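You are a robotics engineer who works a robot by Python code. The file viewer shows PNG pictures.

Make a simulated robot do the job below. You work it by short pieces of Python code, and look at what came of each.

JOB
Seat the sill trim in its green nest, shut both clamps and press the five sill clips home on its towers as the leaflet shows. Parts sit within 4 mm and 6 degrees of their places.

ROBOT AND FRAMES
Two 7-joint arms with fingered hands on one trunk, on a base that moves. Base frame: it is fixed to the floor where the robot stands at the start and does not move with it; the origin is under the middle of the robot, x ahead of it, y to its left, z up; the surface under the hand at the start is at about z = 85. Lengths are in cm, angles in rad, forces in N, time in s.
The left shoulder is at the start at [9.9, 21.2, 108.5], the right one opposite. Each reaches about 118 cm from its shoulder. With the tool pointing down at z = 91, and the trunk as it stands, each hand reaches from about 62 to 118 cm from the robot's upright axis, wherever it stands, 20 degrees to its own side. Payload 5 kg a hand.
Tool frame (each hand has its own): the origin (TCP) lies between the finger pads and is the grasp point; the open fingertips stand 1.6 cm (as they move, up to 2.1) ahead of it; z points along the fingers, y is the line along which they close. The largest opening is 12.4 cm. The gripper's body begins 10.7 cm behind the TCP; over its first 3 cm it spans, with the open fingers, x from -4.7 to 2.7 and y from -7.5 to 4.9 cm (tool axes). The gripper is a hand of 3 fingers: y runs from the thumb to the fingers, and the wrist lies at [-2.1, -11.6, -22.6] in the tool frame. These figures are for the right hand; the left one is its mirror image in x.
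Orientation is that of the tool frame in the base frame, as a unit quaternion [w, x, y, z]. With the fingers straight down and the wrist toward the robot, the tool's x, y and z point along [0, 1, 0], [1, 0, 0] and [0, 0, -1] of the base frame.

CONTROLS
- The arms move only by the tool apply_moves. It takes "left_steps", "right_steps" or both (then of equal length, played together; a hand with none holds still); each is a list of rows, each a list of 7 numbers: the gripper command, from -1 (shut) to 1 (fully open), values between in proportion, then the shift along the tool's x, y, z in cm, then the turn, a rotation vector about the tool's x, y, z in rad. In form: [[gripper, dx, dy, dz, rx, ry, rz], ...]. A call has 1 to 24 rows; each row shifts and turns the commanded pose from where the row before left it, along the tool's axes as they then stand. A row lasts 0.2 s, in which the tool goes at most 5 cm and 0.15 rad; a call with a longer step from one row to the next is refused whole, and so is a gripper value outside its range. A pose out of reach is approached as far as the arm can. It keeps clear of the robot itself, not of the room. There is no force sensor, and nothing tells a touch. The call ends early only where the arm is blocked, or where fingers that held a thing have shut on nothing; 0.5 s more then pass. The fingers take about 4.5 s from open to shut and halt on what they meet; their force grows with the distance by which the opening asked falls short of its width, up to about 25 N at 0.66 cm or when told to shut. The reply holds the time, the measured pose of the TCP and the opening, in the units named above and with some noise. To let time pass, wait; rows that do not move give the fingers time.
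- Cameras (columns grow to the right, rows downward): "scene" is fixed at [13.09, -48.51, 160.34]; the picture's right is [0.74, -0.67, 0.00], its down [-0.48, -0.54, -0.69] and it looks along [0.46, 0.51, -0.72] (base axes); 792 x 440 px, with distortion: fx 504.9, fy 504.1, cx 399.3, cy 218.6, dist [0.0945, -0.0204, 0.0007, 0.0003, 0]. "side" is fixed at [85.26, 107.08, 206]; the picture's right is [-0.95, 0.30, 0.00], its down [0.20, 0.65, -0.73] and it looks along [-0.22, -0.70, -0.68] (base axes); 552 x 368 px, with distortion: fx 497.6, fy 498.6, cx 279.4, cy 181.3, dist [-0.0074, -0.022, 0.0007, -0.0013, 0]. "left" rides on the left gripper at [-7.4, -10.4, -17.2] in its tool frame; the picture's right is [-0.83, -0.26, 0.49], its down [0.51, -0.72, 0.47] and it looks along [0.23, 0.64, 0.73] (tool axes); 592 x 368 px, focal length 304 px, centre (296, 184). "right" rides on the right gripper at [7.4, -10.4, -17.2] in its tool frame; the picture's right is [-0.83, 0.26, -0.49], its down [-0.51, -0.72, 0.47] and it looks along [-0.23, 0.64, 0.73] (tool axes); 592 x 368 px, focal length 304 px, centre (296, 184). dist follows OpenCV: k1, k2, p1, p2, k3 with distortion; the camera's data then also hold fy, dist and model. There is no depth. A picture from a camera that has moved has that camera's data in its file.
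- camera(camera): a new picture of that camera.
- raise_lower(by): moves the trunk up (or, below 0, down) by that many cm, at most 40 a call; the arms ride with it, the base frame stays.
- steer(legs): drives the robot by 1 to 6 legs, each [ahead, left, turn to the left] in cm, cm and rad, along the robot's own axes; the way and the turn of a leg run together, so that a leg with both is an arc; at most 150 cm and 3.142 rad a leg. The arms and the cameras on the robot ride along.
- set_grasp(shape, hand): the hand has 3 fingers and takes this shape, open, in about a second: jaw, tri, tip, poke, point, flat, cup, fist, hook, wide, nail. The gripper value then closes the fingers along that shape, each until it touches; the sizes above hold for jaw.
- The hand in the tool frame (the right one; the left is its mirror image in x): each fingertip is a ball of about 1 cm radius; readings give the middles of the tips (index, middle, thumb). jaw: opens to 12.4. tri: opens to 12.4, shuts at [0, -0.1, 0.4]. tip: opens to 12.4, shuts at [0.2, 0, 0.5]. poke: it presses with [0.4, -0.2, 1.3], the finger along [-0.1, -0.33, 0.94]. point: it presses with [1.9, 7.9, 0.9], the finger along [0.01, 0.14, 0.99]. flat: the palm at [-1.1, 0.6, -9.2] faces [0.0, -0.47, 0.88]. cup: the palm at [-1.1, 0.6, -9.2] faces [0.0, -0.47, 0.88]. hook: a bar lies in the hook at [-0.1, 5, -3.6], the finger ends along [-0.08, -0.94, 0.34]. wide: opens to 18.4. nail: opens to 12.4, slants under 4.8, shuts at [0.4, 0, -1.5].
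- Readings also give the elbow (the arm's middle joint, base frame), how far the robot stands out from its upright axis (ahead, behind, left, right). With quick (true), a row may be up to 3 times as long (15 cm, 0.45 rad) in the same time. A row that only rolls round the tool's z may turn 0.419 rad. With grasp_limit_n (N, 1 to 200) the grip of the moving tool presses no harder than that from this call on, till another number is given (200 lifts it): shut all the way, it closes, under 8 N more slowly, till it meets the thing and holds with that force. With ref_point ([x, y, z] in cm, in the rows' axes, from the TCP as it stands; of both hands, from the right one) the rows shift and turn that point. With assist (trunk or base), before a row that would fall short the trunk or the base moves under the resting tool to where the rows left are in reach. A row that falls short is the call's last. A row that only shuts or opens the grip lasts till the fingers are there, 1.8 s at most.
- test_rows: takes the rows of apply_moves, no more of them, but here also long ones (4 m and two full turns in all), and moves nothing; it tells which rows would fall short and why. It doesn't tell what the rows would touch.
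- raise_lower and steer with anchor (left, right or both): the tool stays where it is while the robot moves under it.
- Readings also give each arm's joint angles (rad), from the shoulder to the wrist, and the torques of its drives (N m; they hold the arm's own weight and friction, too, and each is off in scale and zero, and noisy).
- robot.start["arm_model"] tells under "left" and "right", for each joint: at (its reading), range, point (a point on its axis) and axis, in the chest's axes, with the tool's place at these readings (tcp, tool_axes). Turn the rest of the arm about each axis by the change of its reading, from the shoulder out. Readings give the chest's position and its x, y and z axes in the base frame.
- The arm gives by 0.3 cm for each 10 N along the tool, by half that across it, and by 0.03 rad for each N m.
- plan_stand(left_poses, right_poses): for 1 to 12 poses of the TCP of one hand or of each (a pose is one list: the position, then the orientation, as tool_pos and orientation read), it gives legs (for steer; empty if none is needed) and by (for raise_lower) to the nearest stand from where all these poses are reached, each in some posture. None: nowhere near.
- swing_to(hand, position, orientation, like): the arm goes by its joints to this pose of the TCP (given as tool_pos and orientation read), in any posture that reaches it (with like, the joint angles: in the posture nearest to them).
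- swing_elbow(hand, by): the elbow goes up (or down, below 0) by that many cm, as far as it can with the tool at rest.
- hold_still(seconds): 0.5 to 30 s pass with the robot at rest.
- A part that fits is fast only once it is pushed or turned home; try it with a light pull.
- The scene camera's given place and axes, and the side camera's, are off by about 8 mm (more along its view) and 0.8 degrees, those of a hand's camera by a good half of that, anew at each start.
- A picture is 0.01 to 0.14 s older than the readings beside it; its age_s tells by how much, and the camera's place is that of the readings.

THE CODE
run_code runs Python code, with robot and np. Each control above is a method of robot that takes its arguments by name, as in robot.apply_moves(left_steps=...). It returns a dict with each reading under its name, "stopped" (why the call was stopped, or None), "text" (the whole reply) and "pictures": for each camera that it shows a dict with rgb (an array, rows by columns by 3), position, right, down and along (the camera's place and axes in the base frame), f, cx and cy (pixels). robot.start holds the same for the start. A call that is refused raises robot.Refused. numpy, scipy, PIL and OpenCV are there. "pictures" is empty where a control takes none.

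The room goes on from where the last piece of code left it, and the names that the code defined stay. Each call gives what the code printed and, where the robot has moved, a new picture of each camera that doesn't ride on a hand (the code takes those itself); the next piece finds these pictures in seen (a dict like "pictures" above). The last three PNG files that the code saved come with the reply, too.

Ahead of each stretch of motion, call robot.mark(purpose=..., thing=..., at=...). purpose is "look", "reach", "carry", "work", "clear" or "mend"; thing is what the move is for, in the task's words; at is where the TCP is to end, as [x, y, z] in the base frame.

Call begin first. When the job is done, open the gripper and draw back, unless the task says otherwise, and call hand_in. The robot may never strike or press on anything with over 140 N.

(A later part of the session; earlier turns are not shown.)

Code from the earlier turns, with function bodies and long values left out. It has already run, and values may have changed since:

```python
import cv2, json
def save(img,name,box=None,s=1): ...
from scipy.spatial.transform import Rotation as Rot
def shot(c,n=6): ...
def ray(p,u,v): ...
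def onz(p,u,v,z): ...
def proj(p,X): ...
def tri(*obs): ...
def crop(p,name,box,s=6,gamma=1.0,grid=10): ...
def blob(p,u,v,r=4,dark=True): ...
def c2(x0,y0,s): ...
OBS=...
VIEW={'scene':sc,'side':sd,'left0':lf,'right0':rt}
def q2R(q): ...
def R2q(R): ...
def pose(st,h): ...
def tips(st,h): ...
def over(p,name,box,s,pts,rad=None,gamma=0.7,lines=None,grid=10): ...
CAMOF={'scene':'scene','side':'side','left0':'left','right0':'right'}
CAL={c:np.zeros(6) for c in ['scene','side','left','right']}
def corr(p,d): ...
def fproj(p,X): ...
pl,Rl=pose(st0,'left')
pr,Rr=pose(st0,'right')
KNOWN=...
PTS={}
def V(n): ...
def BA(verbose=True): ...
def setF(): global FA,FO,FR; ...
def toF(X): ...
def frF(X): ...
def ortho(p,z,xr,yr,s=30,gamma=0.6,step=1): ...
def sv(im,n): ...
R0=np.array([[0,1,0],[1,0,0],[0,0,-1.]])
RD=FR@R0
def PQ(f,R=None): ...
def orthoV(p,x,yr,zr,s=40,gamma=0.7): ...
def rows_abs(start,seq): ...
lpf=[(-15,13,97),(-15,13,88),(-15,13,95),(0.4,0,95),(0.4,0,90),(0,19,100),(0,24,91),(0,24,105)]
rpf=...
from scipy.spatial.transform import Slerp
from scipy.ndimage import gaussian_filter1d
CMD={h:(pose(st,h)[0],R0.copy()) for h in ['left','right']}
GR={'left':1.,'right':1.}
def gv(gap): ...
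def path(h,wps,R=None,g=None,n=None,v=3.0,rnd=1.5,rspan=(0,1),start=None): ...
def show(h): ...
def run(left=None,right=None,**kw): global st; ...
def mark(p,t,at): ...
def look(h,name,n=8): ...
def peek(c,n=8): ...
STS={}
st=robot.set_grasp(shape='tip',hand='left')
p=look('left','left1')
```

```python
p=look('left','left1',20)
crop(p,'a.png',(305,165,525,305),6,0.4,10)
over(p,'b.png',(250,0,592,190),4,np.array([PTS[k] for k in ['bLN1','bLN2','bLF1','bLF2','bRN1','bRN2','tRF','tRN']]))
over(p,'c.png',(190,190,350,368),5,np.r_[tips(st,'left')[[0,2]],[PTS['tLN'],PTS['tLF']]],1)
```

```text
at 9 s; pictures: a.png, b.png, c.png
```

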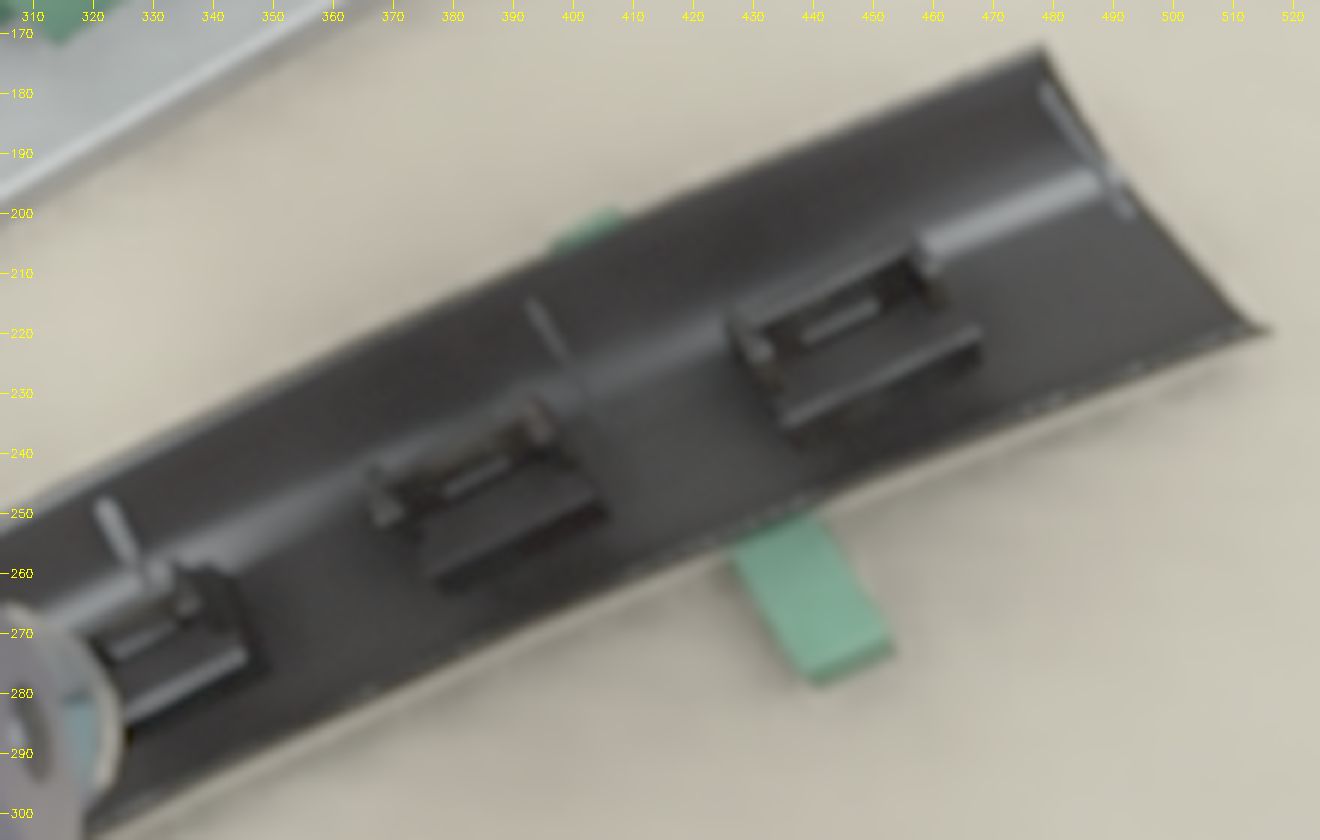

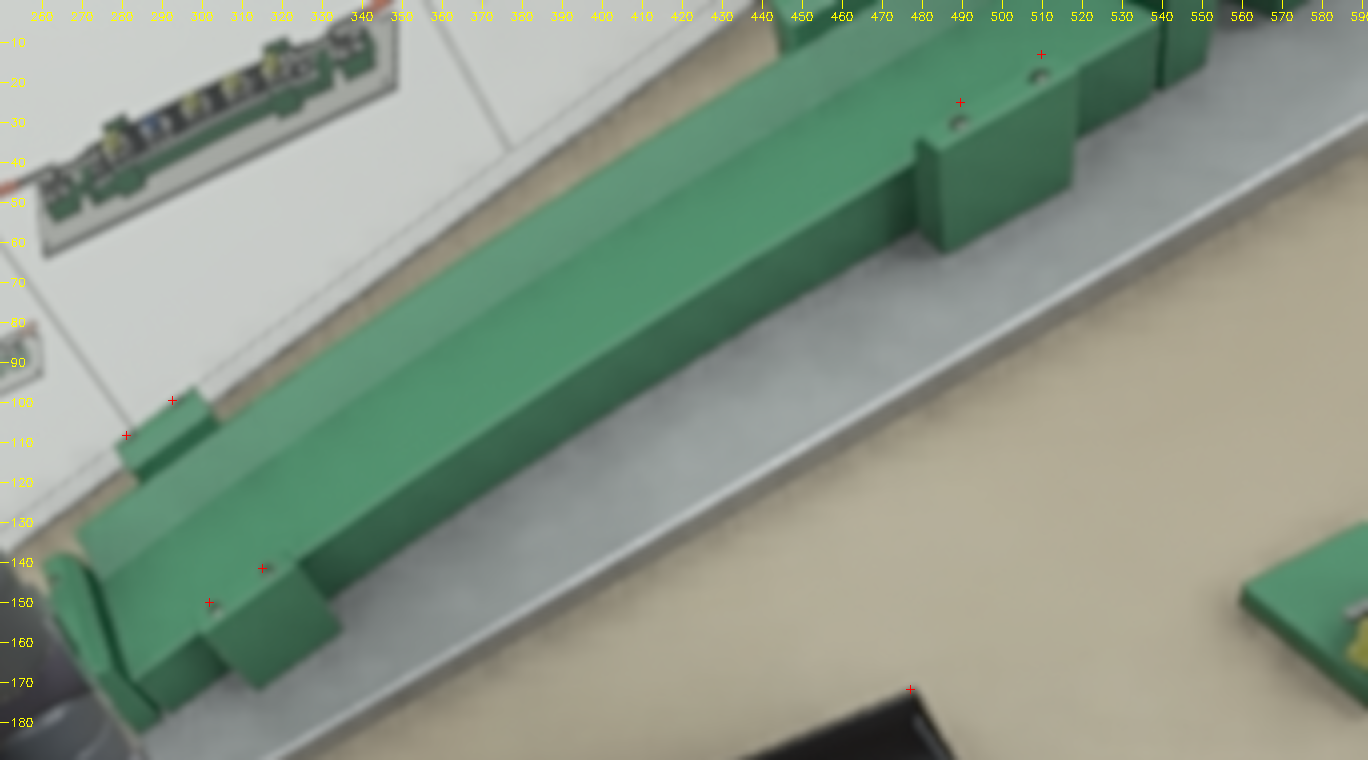

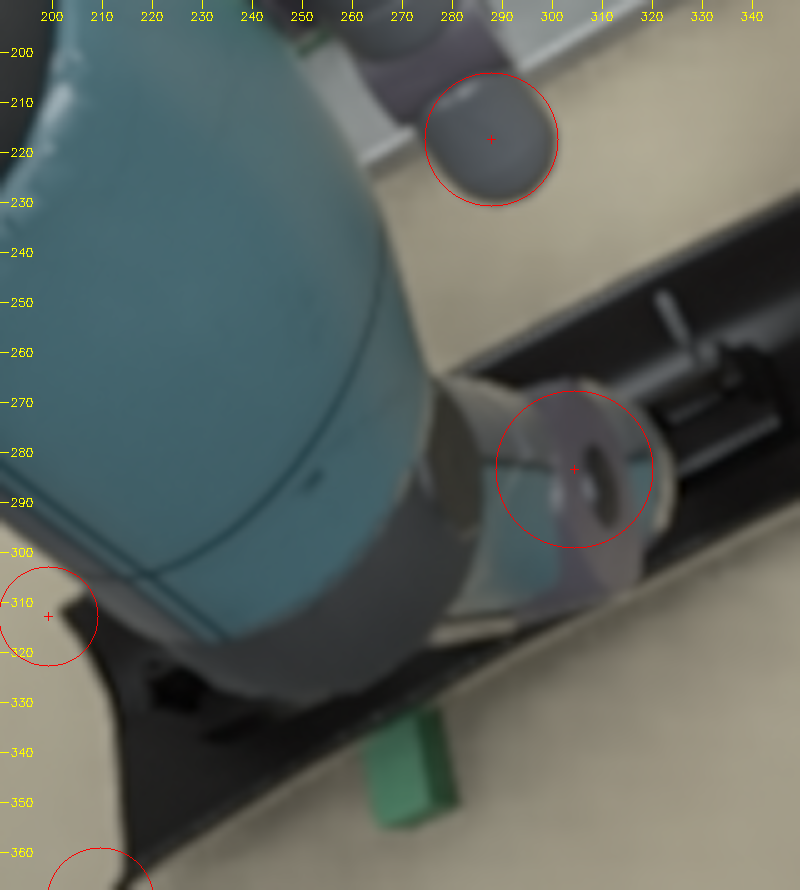

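```python
A1=c2(305,165,6);B1=c2(250,0,4);C1=c2(190,190,5)
for k,uv in {'bLN1':B1(215,609),'bLN2':B1(269,568),'bRN1':B1(959,123),'bRN2':B1(1039,77),'tRF':A1(1043,44),'tRN':A1(1274,331),'tLF':C1(58,608)}.items(): OBS[k]['left1']=uv
KNOWN.append(('left1',tips(st,'left')[0],C1(493,139),1.0))
BA()
for k in PTS: print(k,toF(PTS[k]))
crop(V('left0'),'a.png',(410,325,560,368),9,0.55,10)
sv(np.vstack([ortho(V(v),87.0,(-18,-11.5),(-2,16),75,0.45) for v in ['left0','left1']]),'b.png')
```

```text
cost 15.049407665516483
scene [ 0.77  0.8  -1.31] [-0.73 -0.07  0.  ]
side [ 0.12 -0.04  0.59] [0.46 0.12 0.21]
left [-0.05 -0.06  0.21] [-0.15 -0.35 -0.55]
right [-0.35  0.1   0.21] [-0.05  0.1   0.  ]
pLN [66.87 13.12 85.91] [0.16 0.1  0.19] {'scene': [0.1, -0.0], 'side': [0.0, -0.0], 'left0': [-0.0, 0.0]}
pLF [75.62 10.25 85.91] [0.18 0.11 0.19] {'scene': [-0.0, -0.1], 'side': [0.0, -0.0], 'left0': [0.0, -0.0]}
pRN [ 53.3  -27.94  85.92] [0.14 0.11 0.19] {'scene': [0.1, 0.1], 'side': [-0.0, 0.1], 'right0': [-0.0, -0.0]}
pRF [ 62.07 -30.85  85.92] [0.15 0.12 0.19] {'scene': [-0.0, 0.0], 'side': [-0.0, -0.0], 'right0': [0.0, -0.0]}
hL [70.82 10.52 96.34] [0.17 0.12 0.2 ] {'scene': [-0.1, -0.4], 'side': [-0.2, 0.2], 'left0': [0.3, 0.1]}
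hR [ 58.1  -28.19  96.28] [0.15 0.11 0.3 ] {'scene': [0.3, 0.1], 'right0': [-0.2, -0.0]}
padL [68.96  5.34 94.6 ] [0.2  0.12 0.28] {'scene': [0.1, -0.0], 'left0': [0.0, 0.1]}
padR [ 59.63 -23.08  94.62] [0.17 0.13 0.34] {'scene': [-0.1, -0.1], 'right0': [0.1, 0.0]}
bRN1 [ 59.22 -16.76  89.33] [0.15 0.12 0.18] {'scene': [-0.4, 0.3], 'right0': [0.1, -0.0], 'left1': [-0.1, -0.1]}
bRN2 [ 58.58 -18.32  89.34] [0.14 0.12 0.18] {'scene': [-0.3, 0.4], 'right0': [-0.0, -0.0], 'left1': [-0.1, -0.1]}
bRF1 [ 65.01 -18.84  90.36] [0.16 0.11 0.21] {'scene': [0.3, -0.4], 'right0': [-0.1, 0.3], 'left0': [-0.1, 0.0]}
bRF2 [ 64.32 -20.37  90.38] [0.23 0.17 0.43] {'scene': [0.1, 0.1], 'right0': [-0.1, -0.0]}
bRE1 [ 58.85 -22.67  89.09] [0.17 0.14 0.35] {'scene': [-0.3, -0.1], 'right0': [0.2, 0.0]}
bLN1 [65.09  2.21 89.25] [0.18 0.09 0.22] {'scene': [0.0, 0.3], 'left0': [-0.4, 0.3], 'left1': [0.1, -0.3]}
bLN2 [64.66  0.56 89.32] [0.18 0.09 0.21] {'scene': [-0.4, 0.1], 'left0': [0.2, -0.4], 'left1': [-0.1, 0.1]}
bLF1 [71.59  0.21 90.22] [0.21 0.12 0.28] {'scene': [0.2, -0.1], 'left0': [0.0, 0.2]}
bLF2 [71.17 -1.38 90.26] [0.2  0.12 0.27] {'scene': [-0.2, 0.1], 'left0': [-0.0, -0.1]}
tRF [51.46 -5.6  87.72] [0.14 0.1  0.2 ] {'scene': [0.3, -0.2], 'side': [-0.3, -0.4], 'left0': [-0.1, 0.0], 'left1': [0.1, 0.2]}
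tRN [47.67 -4.48 86.38] [0.14 0.1  0.22] {'scene': [-0.2, 0.2], 'side': [0.0, -0.1], 'left1': [-0.1, -0.1]}
tLN [56.08 22.55 86.48] [0.2  0.19 0.25] {'scene': [0.1, -0.0], 'side': [0.1, 0.0]}
tLF [60.87 20.79 87.57] [0.19 0.15 0.22] {'scene': [0.2, 0.1], 'side': [-0.5, -0.2], 'left1': [-0.1, 0.2]}
leafBL [80.28  9.95 85.32] [0.27 0.17 0.33] {'scene': [-0.1, -0.0], 'left0': [0.0, -0.1]}
leafBR [ 69.55 -30.7   85.32] [0.23 0.14 0.33] {'scene': [-0.4, 0.1], 'right0': [0.3, -0.1]}
c1 [ 46.79 -11.44  87.73] [0.16 0.15 0.21] {'scene': [0.2, -0.0], 'side': [0.4, 0.2]}
c2 [ 45.74 -14.27  87.73] [0.16 0.15 0.21] {'scene': [0.1, -0.1], 'side': [0.3, 0.0]}
c3 [ 44.29 -19.32  87.73] [0.16 0.15 0.21] {'scene': [0.0, -0.1], 'side': [0.1, -0.1]}
c4 [ 42.66 -24.23  87.73] [0.16 0.15 0.21] {'scene': [0.1, -0.0], 'side': [0.1, 0.1]}
[[1.5, -0.4], [-1.4, -0.3], [-0.5, 0.5], [1.5, -3.3], [-0.3, 0.6], [1.5, 0.1], [-0.8, -0.7], [0.2, 0.4], [0.5, -0.4], [0.2, 0.2], [-0.2, -0.3], [-0.2, 0.3], [0.3, -0.0]]
pLN [-4.6  21.58 85.91]
pLF [ 4.61 21.6  85.91]
pRN [ -4.59 -21.67  85.92]
pRF [  4.65 -21.68  85.92]
hL [-0.04 20.34 96.34]
hR [  0.04 -20.4   96.28]
padL [-0.17 14.85 94.6 ]
padR [ -0.11 -15.07  94.62]
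bRN1 [-2.48 -9.2  89.33]
bRN2 [ -2.6  -10.88  89.34]
bRF1 [ 3.67 -9.35 90.36]
bRF2 [  3.5  -11.02  90.38]
bRE1 [ -0.98 -14.92  89.09]
bLN1 [-2.87 10.66 89.25]
bLN2 [-2.76  8.95 89.32]
bLF1 [ 3.93 10.8  90.22]
bLF2 [ 4.03  9.16 90.26]
tRF [-13.35  -1.04  87.72]
tRN [-17.31  -1.17  86.38]
tLN [-17.8   27.14  86.48]
tLF [-12.7   26.98  87.57]
leafBL [ 9.12 22.77 85.32]
leafBR [ 11.7  -19.19  85.32]
c1 [-15.96  -8.05  87.73]
c2 [-16.06 -11.07  87.73]
c3 [-15.85 -16.32  87.73]
c4 [-15.86 -21.49  87.73]
at 9 s; pictures: a.png, b.png
```

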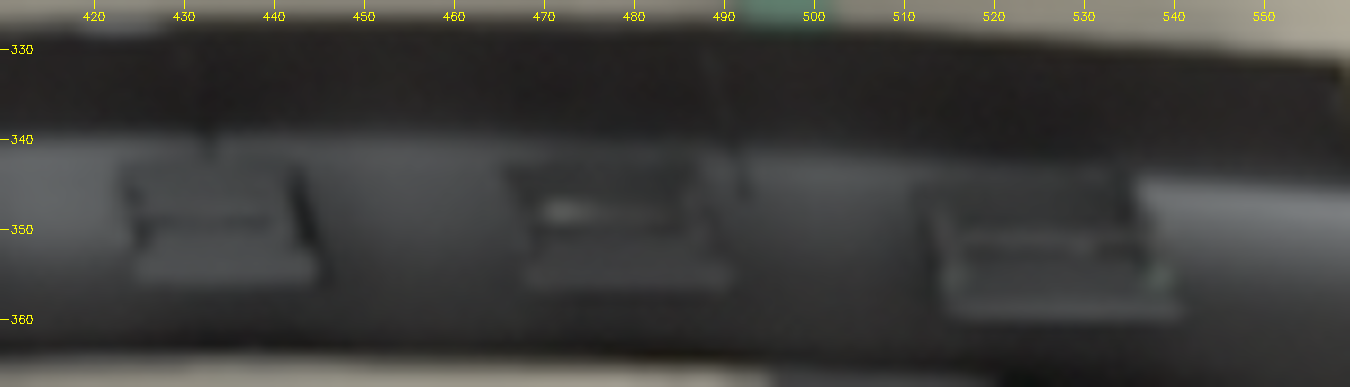

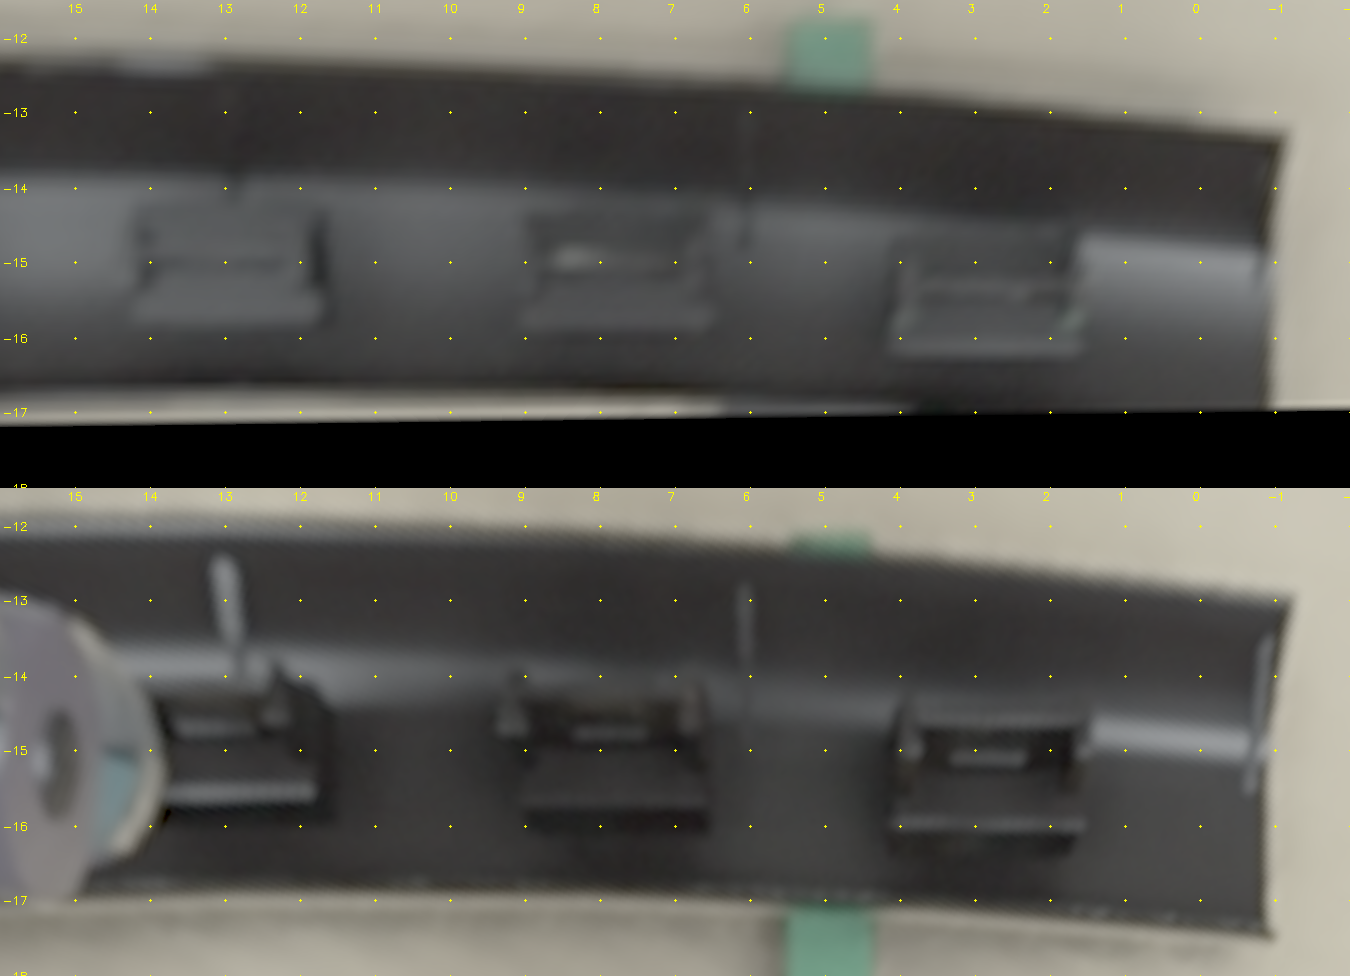

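```python
def boxl(c,hx,hy,z0,z1,yaw=0):
    cs,sn=np.cos(yaw),np.sin(yaw)
    q=[(c[0]+a*hx*cs-b*hy*sn,c[1]+a*hx*sn+b*hy*cs) for a,b in [(-1,-1),(1,-1),(1,1),(-1,1),(-1,-1)]]
    L_=[frF([(x,y,z) for x,y in q]) for z in (z0,z1)]
    return L_+[frF([(x,y,z0),(x,y,z1)]) for x,y in q[:4]]
def towerl(c,zf,hp=0.9,hb=2.25):
    return boxl(c,.82,1.25,zf,zf+hp)+boxl((c[0],c[1]-1.12),.35,.13,zf+hp,zf+hb)+boxl((c[0],c[1]+1.12),.35,.13,zf+hp,zf+hb)
ln=sum([towerl(c,86.5) for c in [(-15.0,13.0),(-15.11,7.9),(-15.45,2.9)]],[])
over(V('left1'),'a.png',(310,195,480,295),8,None,gamma=0.4,lines=ln)
def stretch(p,lo,hi):
    q=dict(p);q['f32']=np.clip((p['f32']-lo)/(hi-lo)*255,0,255);return q
crop(stretch(V('left1'),0,60),'b.png',(310,195,480,295),8,0.6)
a=over(stretch(V('scene'),0,25),'c.png',(345,190,395,260),12,None,gamma=0.7,lines=ln)
b=crop(stretch(V('scene'),0,25),'c.png',(345,190,395,260),12,gamma=0.7)
sv(np.hstack([a,b]),'c.png')
print(toF(V('left1')['position']),toF(V('left0')['position']),toF(V('scene')['position']),toF(V('side')['position']))
```

```text
[-25.34   5.4  111.08] [-18.44   6.23 136.01] [-36.2  -55.49 160.74] [-16.76 116.09 205.63]
at 9 s; pictures: a.png, b.png, c.png
```

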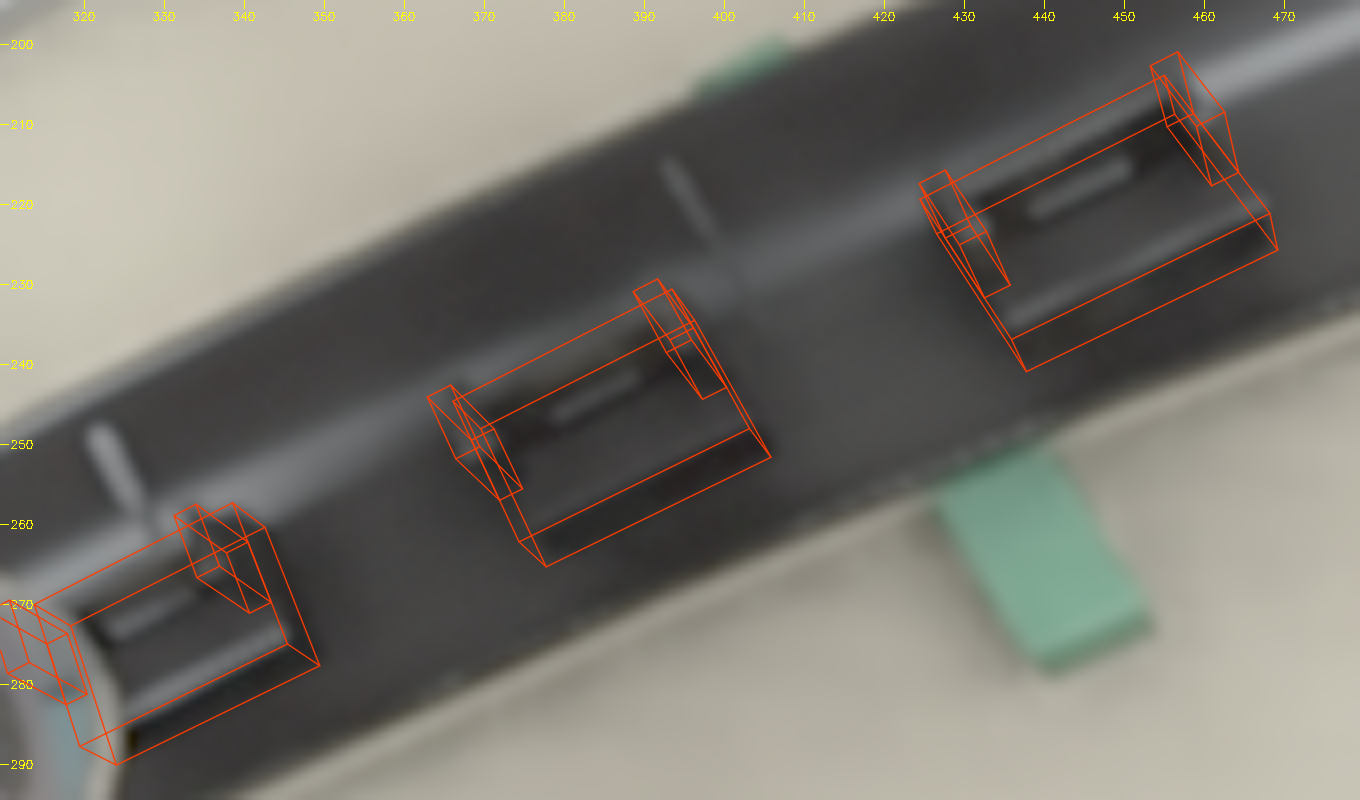

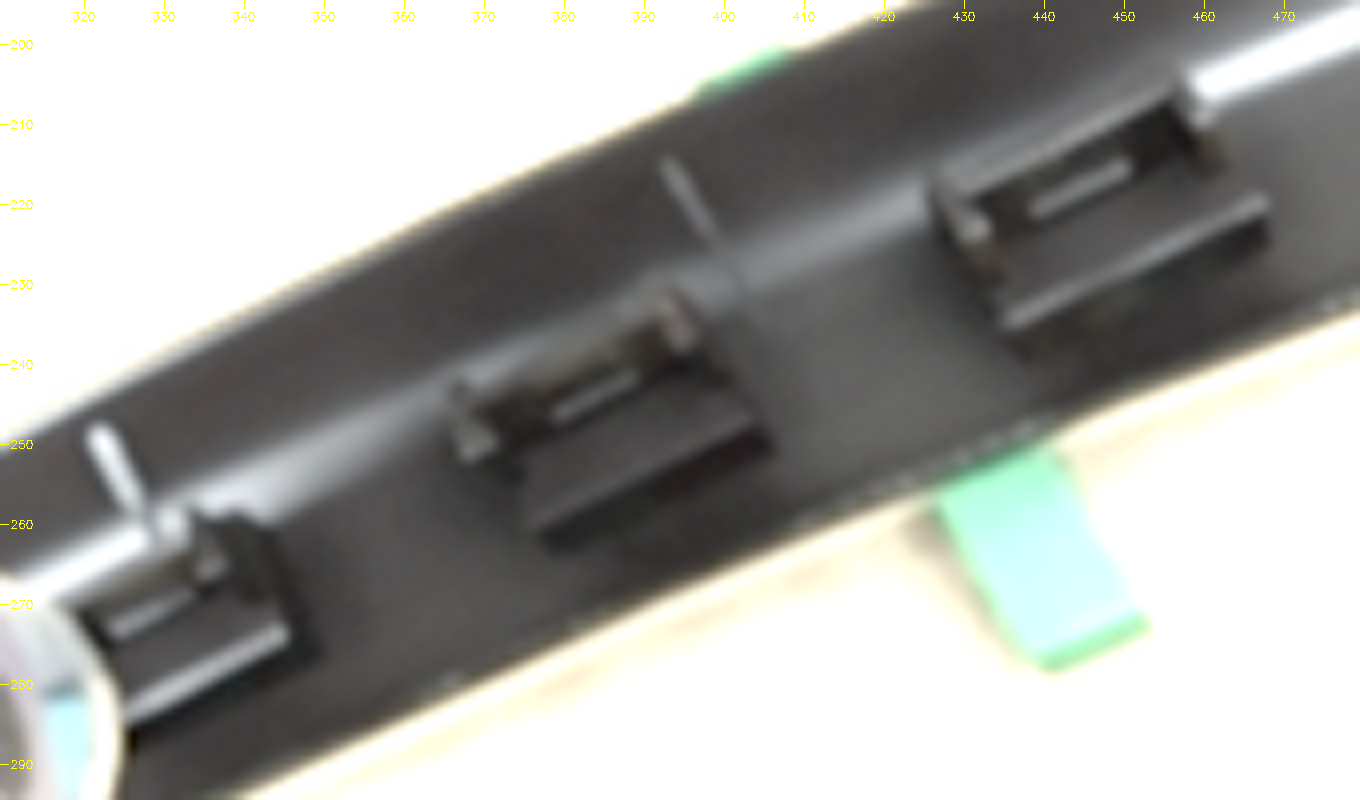

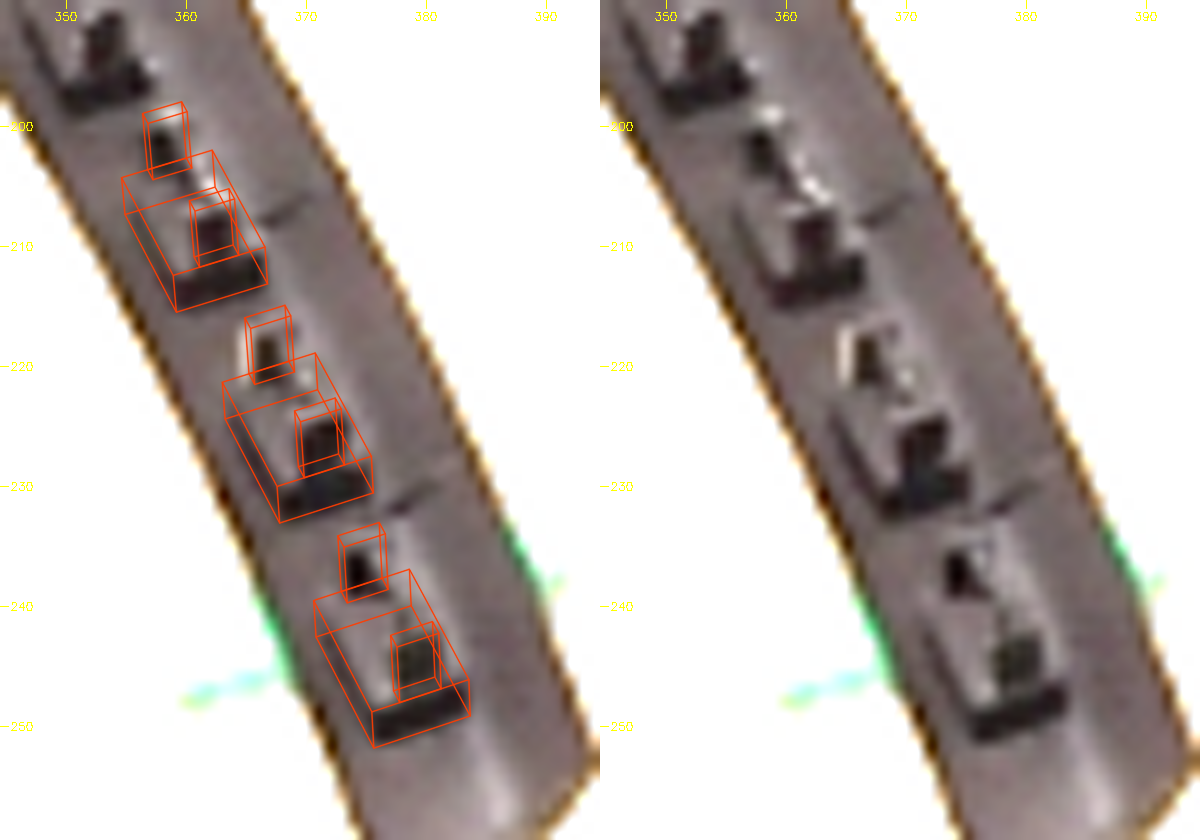

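```python
def RF(rx=0,ry=0,rz=0): return FR@Rot.from_rotvec(np.radians([rx,ry,rz])).as_matrix()@R0
RL=RF(0,-3.5,0.8)
mark('reach','sill trim',frF((-15,13,89)))
run(left=path('left',[frF((-14.95,13.3,91.5)),frF((-14.95,13.3,88.9))],RL,gv(1.3),n=8,rspan=(0,.6)))
p=look('left','left2')
ln=sum([towerl(c,86.6,.8,2.0) for c in [(-14.98,13.0),(-15.09,7.9),(-15.43,2.9)]],[])
over(p,'a.png',(240,170,500,320),5,tips(st,'left')[[0,2]],1,gamma=0.45,lines=ln)
over(peek('scene'),'b.png',(325,165,405,245),12,tips(st,'left')[[0,2]],1,gamma=0.45)
```

```text
left t 11.1 F [-14.95  13.15  88.95] err [ 0.   -0.15  0.05] rot [0.03 0.22 0.16] gap 1.52 stop None
  tips [[-0.39, 1.59, 0.63], [1.36, -0.54, -5.66], [-0.05, -1.77, 0.34]] F [[-13.32, 12.79, 88.41], [-15.83, 14.49, 94.57], [-16.69, 13.07, 88.51]] tq [38.16, 2.29, 21.95, 1.56, -0.81, 1.11, 0.13]
at 11 s; pictures: scene, side, a.png, b.png
```

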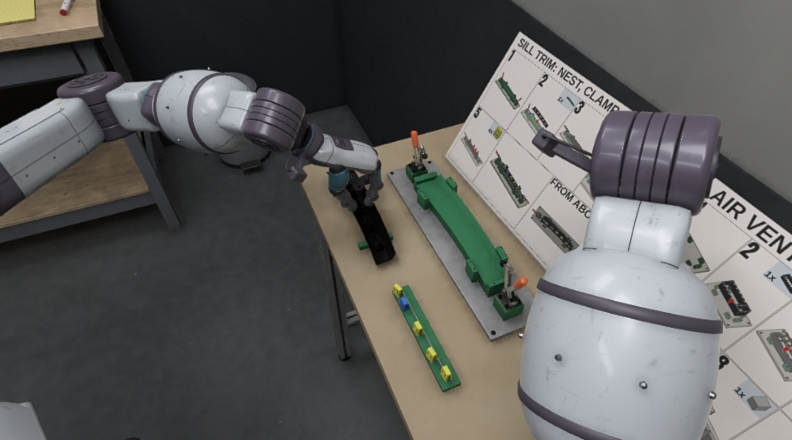

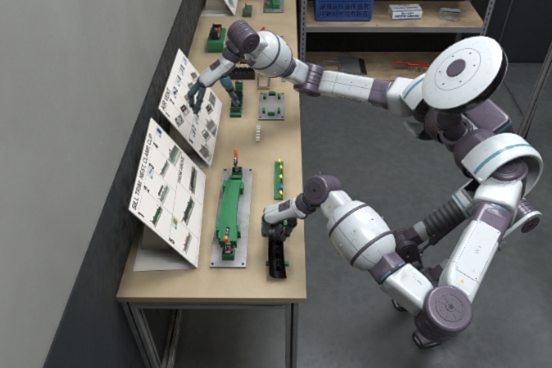

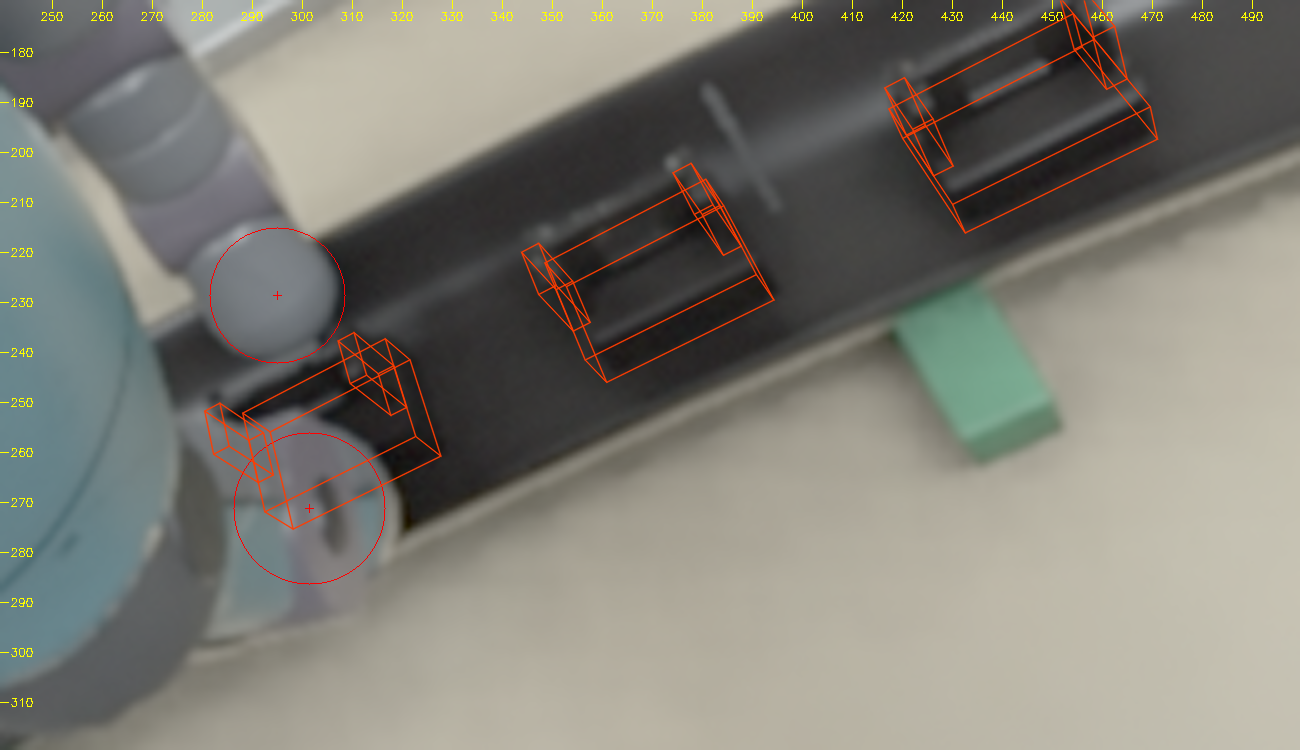

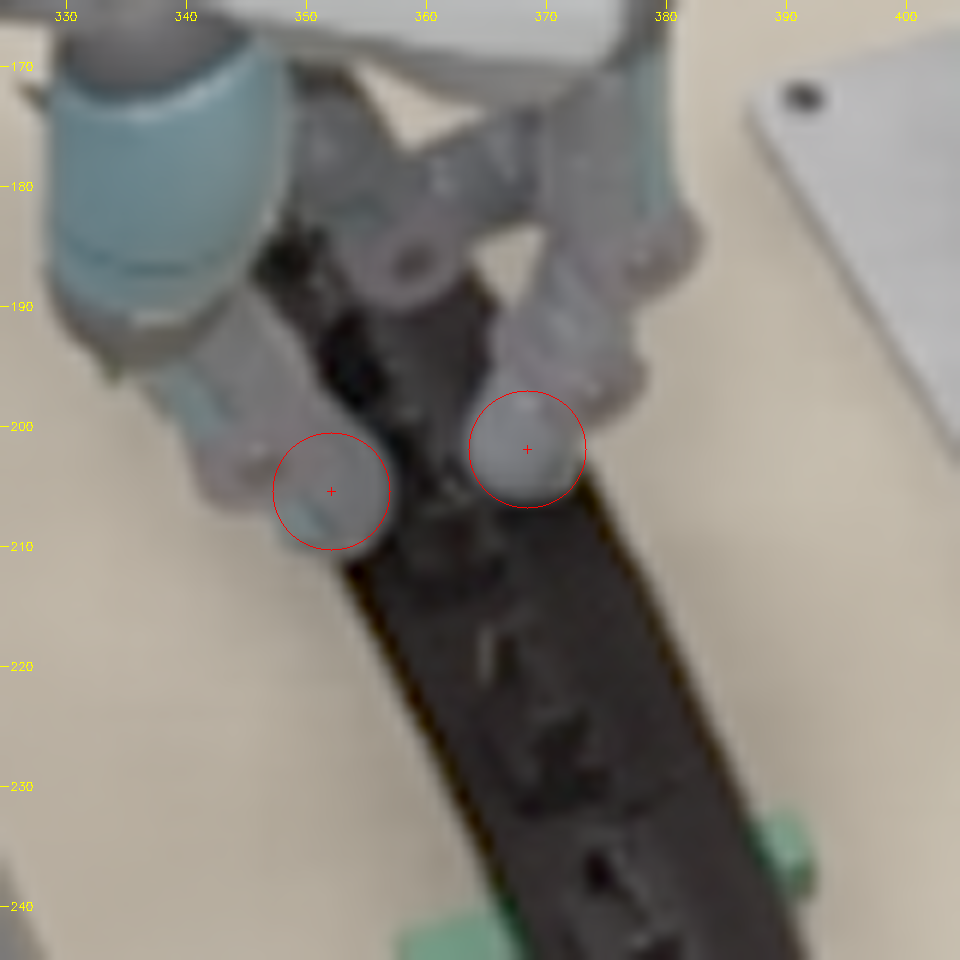

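```python
def hold(h,g,n=1): return [(g,CMD[h][0].copy(),CMD[h][1].copy())]*n
run(left=hold('left',-1))
p=look('left','left3')
crop(p,'a.png',(150,80,592,368),3,0.5,20)
crop(peek('scene'),'b.png',(320,150,410,280),8,0.45)
```

```text
left t 12.4 F [-14.97  13.14  88.97] err [-0.02 -0.16  0.07] rot [0.03 0.22 0.16] gap 0.01 stop None
  tips [[-0.39, 0.67, 0.5], [1.32, -0.48, -5.83], [0.05, -0.98, 0.26]] F [[-14.26, 12.76, 88.51], [-15.8, 14.45, 94.76], [-15.93, 13.18, 88.65]] tq [38.41, 2.2, 21.75, 0.86, -0.92, 1.43, 0.05]
at 12 s; pictures: scene, side, a.png, b.png
```

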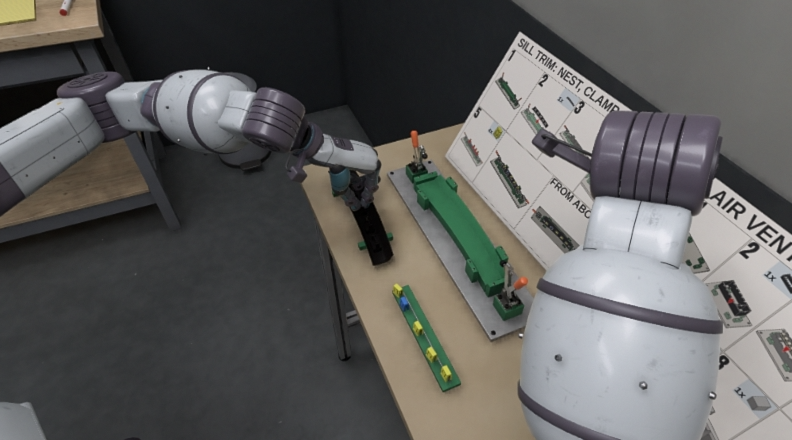

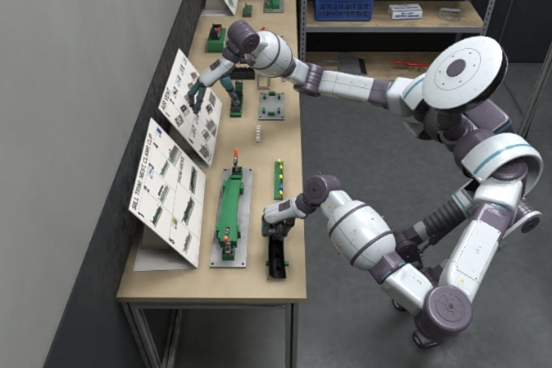

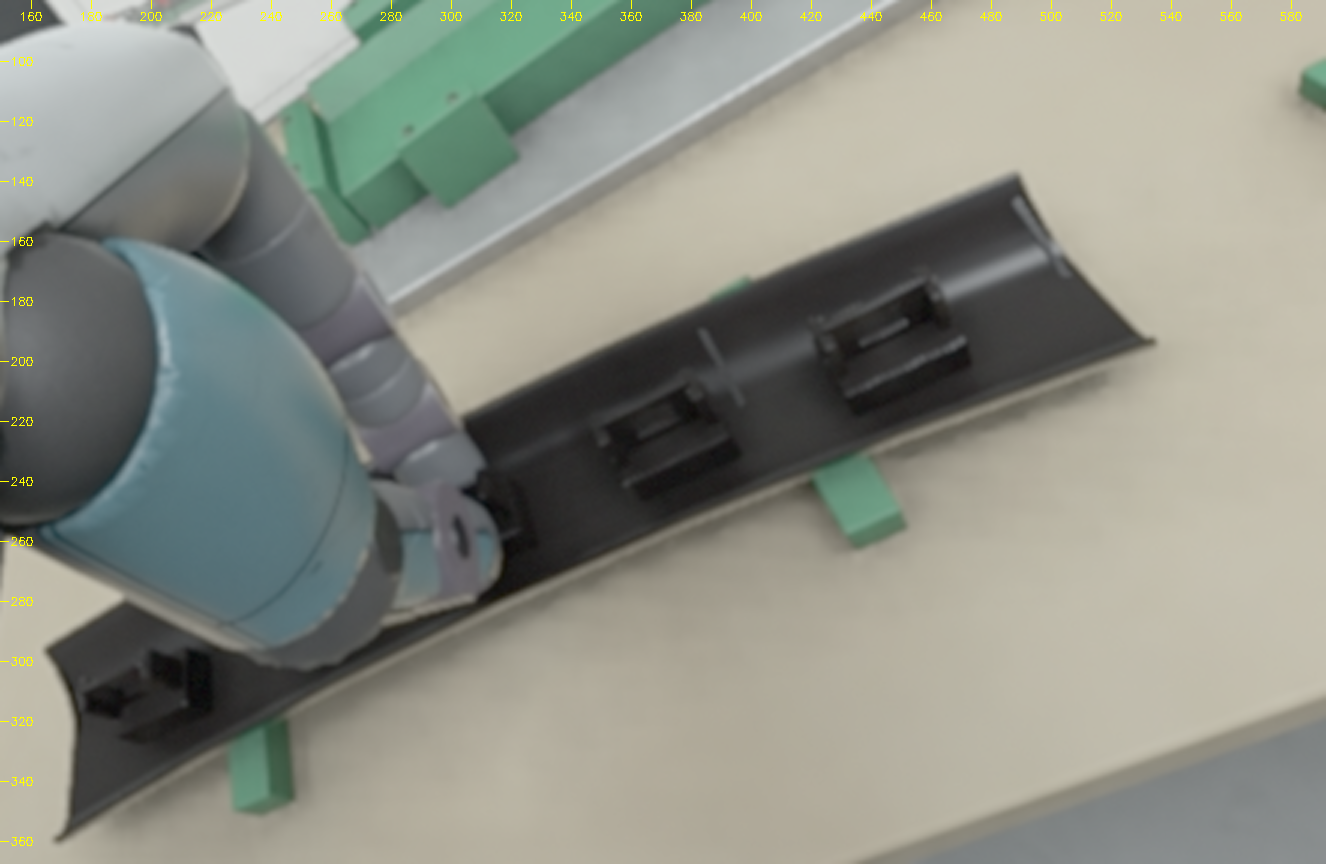

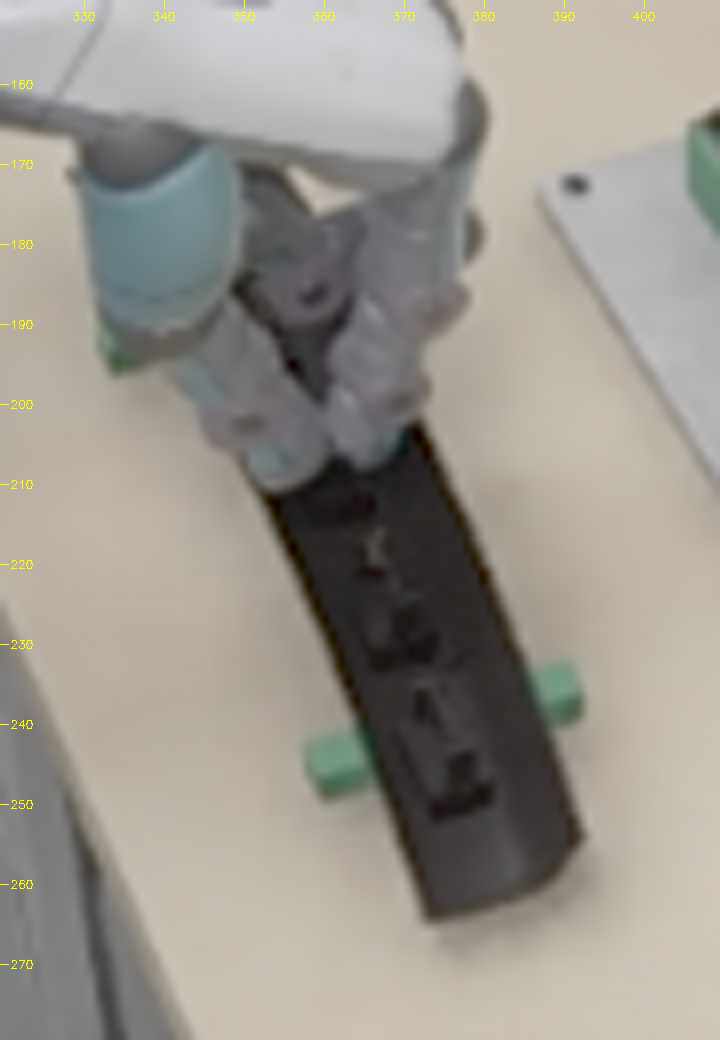

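```python
mark('carry','sill trim',frF((0.4,0,90.8)))
RL2=RF(0,-3.5,2.8)
run(left=path('left',[frF((-14.95,13.3,93)),frF((-9,1,94.3)),frF((-5,0.3,94.2))],RL2,n=15,rspan=(.2,1)))
p=look('left','left4')
crop(p,'a.png',(150,80,592,368),3,0.5,20)
s4=peek('scene');crop(s4,'b.png',(370,150,520,310),7,0.45)
```

```text
left t 15.8 F [-4.85  0.3  94.18] err [ 0.15 -0.   -0.02] rot [ 0.09 -0.1   0.04] gap 0.01 stop None
  tips [[-0.33, 0.56, 0.5], [1.32, -0.29, -7.1], [0.09, -0.73, 0.24]] F [[-4.25, -0.0, 93.72], [-5.65, 1.58, 101.25], [-5.57, 0.35, 93.89]] tq [45.05, -0.5, 22.84, 1.45, -1.0, 1.3, 0.14]
at 16 s; pictures: scene, side, a.png, b.png
```

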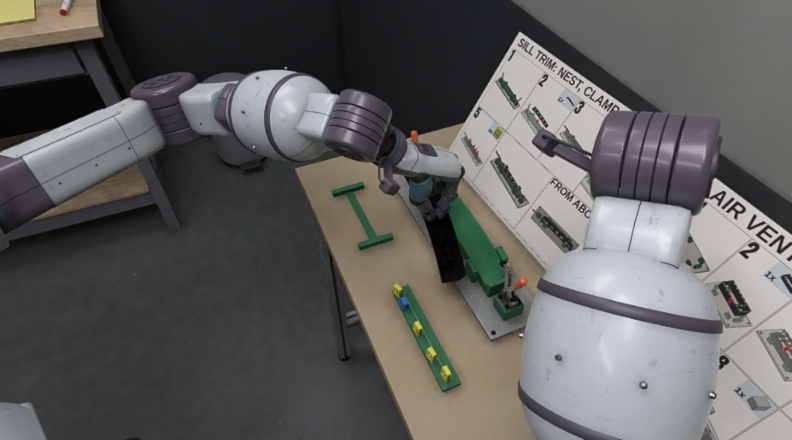

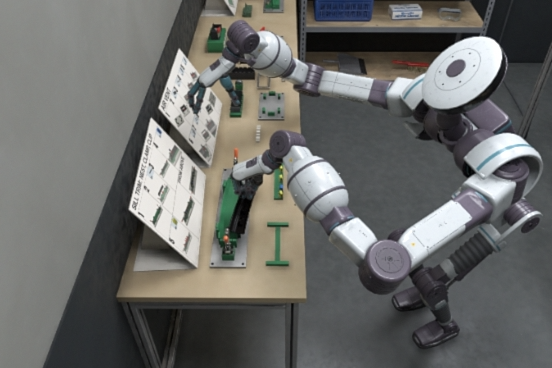

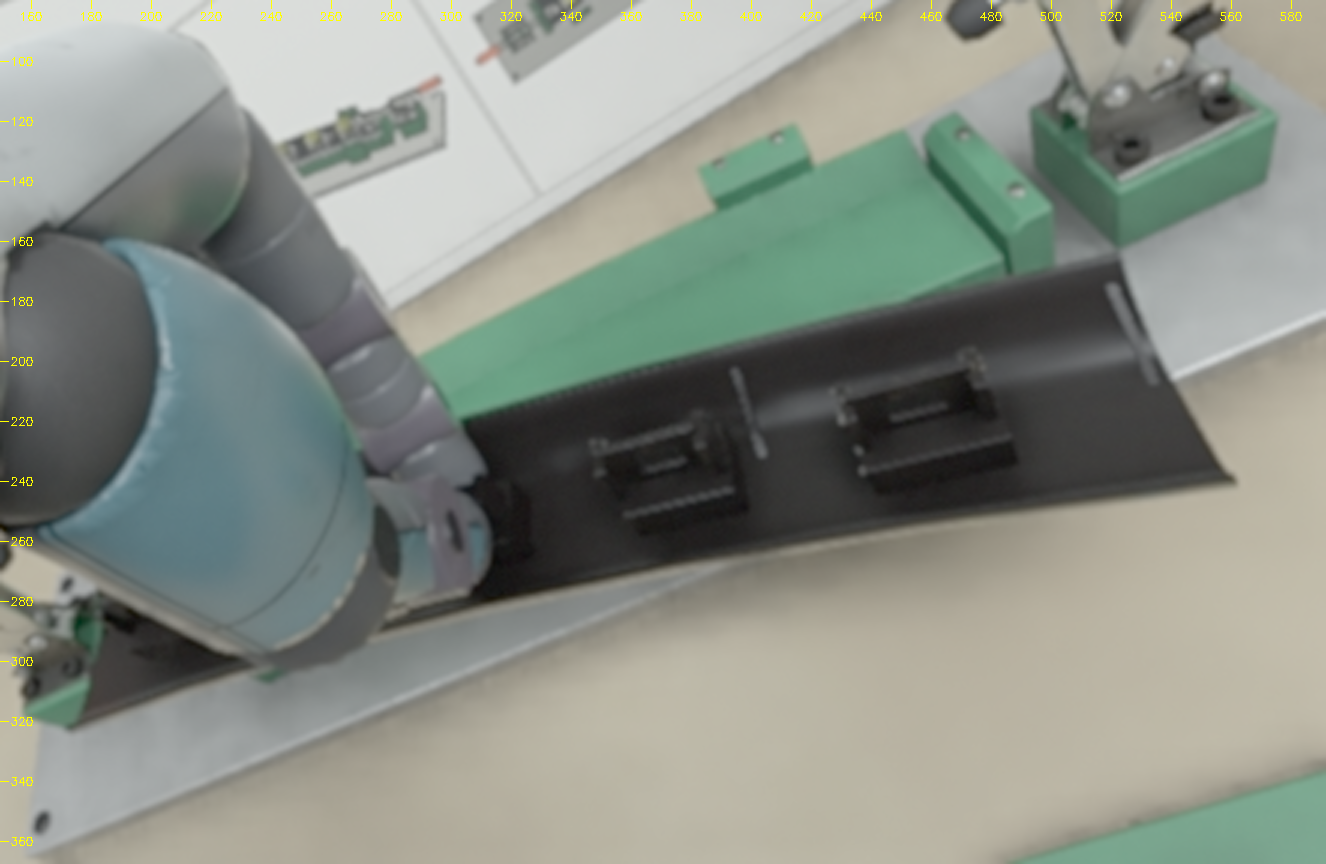

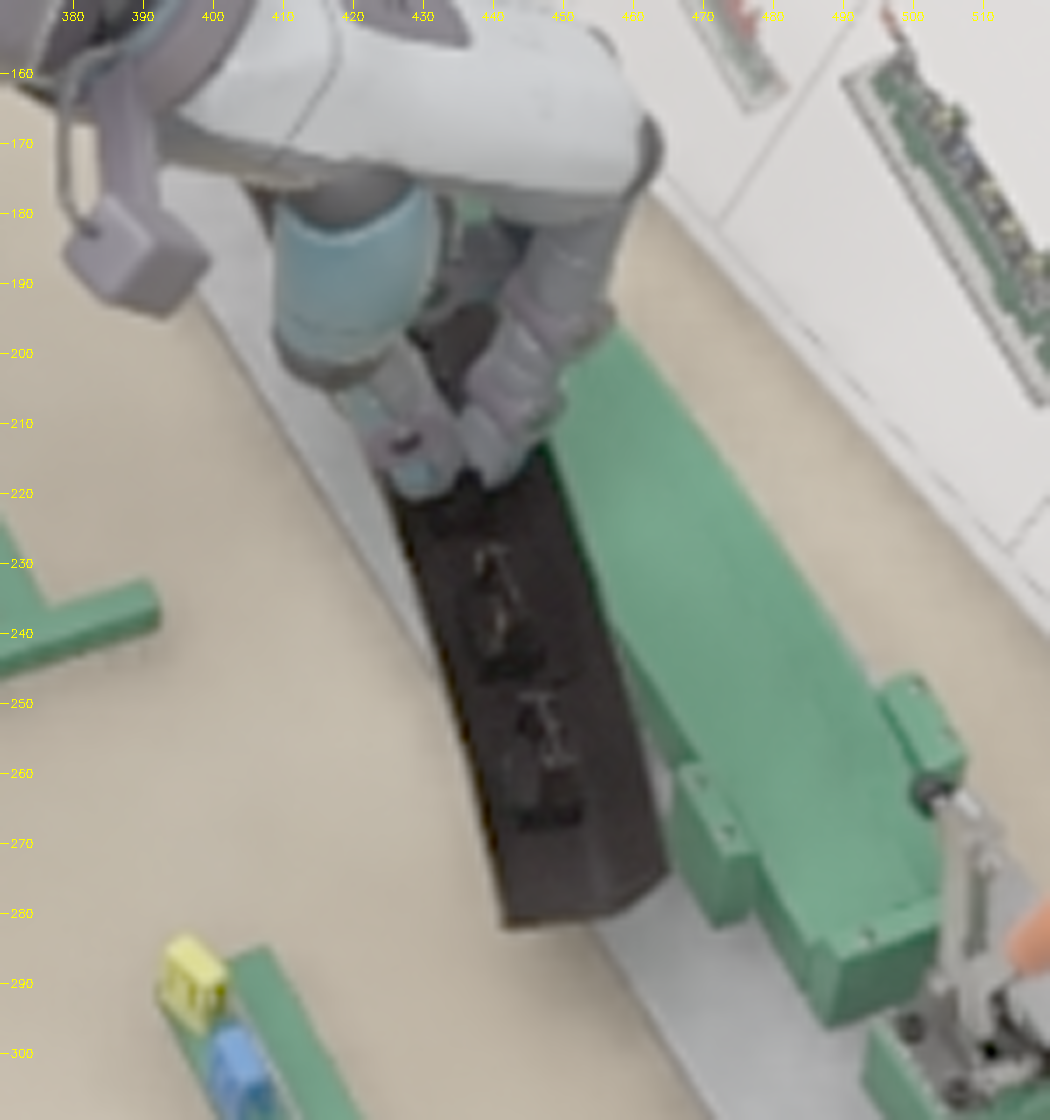

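```python
def tiles(items,name,r=12,s=10,gamma=0.55,ncol=5):
    ims=[]
    for p,uv,lab in items:
        u,v=int(round(uv[0])),int(round(uv[1]))
        img=cv2.copyMakeBorder(p['f32'],60,60,60,60,cv2.BORDER_CONSTANT)
        w=img[v-r+60:v+r+61,u-r+60:u+r+61]
        if w.shape[:2]!=(2*r+1,2*r+1): w=np.zeros((2*r+1,2*r+1,3))
        im=np.clip(cv2.resize(255*(np.clip(w,0,255)/255)**gamma,None,fx=s,fy=s,interpolation=cv2.INTER_CUBIC),0,255).astype(np.uint8).copy()
        cv2.drawMarker(im,(int((uv[0]-u+r+.5)*s),int((uv[1]-v+r+.5)*s)),(255,0,0),cv2.MARKER_CROSS,9,1)
        cv2.putText(im,'%s %.1f %.1f'%(lab,uv[0],uv[1]),(3,14),0,.45,(255,255,0),1);im[-1]=0;im[:,-1]=0;ims.append(im)
    while len(ims)%ncol: ims.append(np.zeros_like(ims[0]))
    sv(np.vstack([np.hstack(ims[i:i+ncol]) for i in range(0,len(ims),ncol)]),name)
    global TL;TL=(items,r,s,ncol)
def tl(X,Y):
    items,r,s,ncol=TL;W=(2*r+1)*s;i=int(Y//W)*ncol+int(X//W);uv=items[i][1]
    return (round(uv[0])-r+(X%W)/s-.5,round(uv[1])-r+(Y%W)/s-.5)
def pred(v,ks): return [(V(v),fproj(V(v),PTS[k])[0],v+' '+k) for k in ks]
E=c2(150,80,3)
d4=peek('side');r4=peek('right')
tiles(pred('left2',['tRF','tRN','tLN','tLF','bLN1','bLN2'])+pred('left4',['pLN','bRF1','bRF2','bRE1','padR','hR'])+[(V('left4'),E(*a),'t') for a in [(1118,255),(1237,483),(68,729)]],'a.png')
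crop(d4,'b.png',(200,150,290,270),9,0.5)
crop(V('left4'),'c.png',(430,0,592,180),6,0.7)
```

```text
at 16 s; pictures: a.png, b.png, c.png
```

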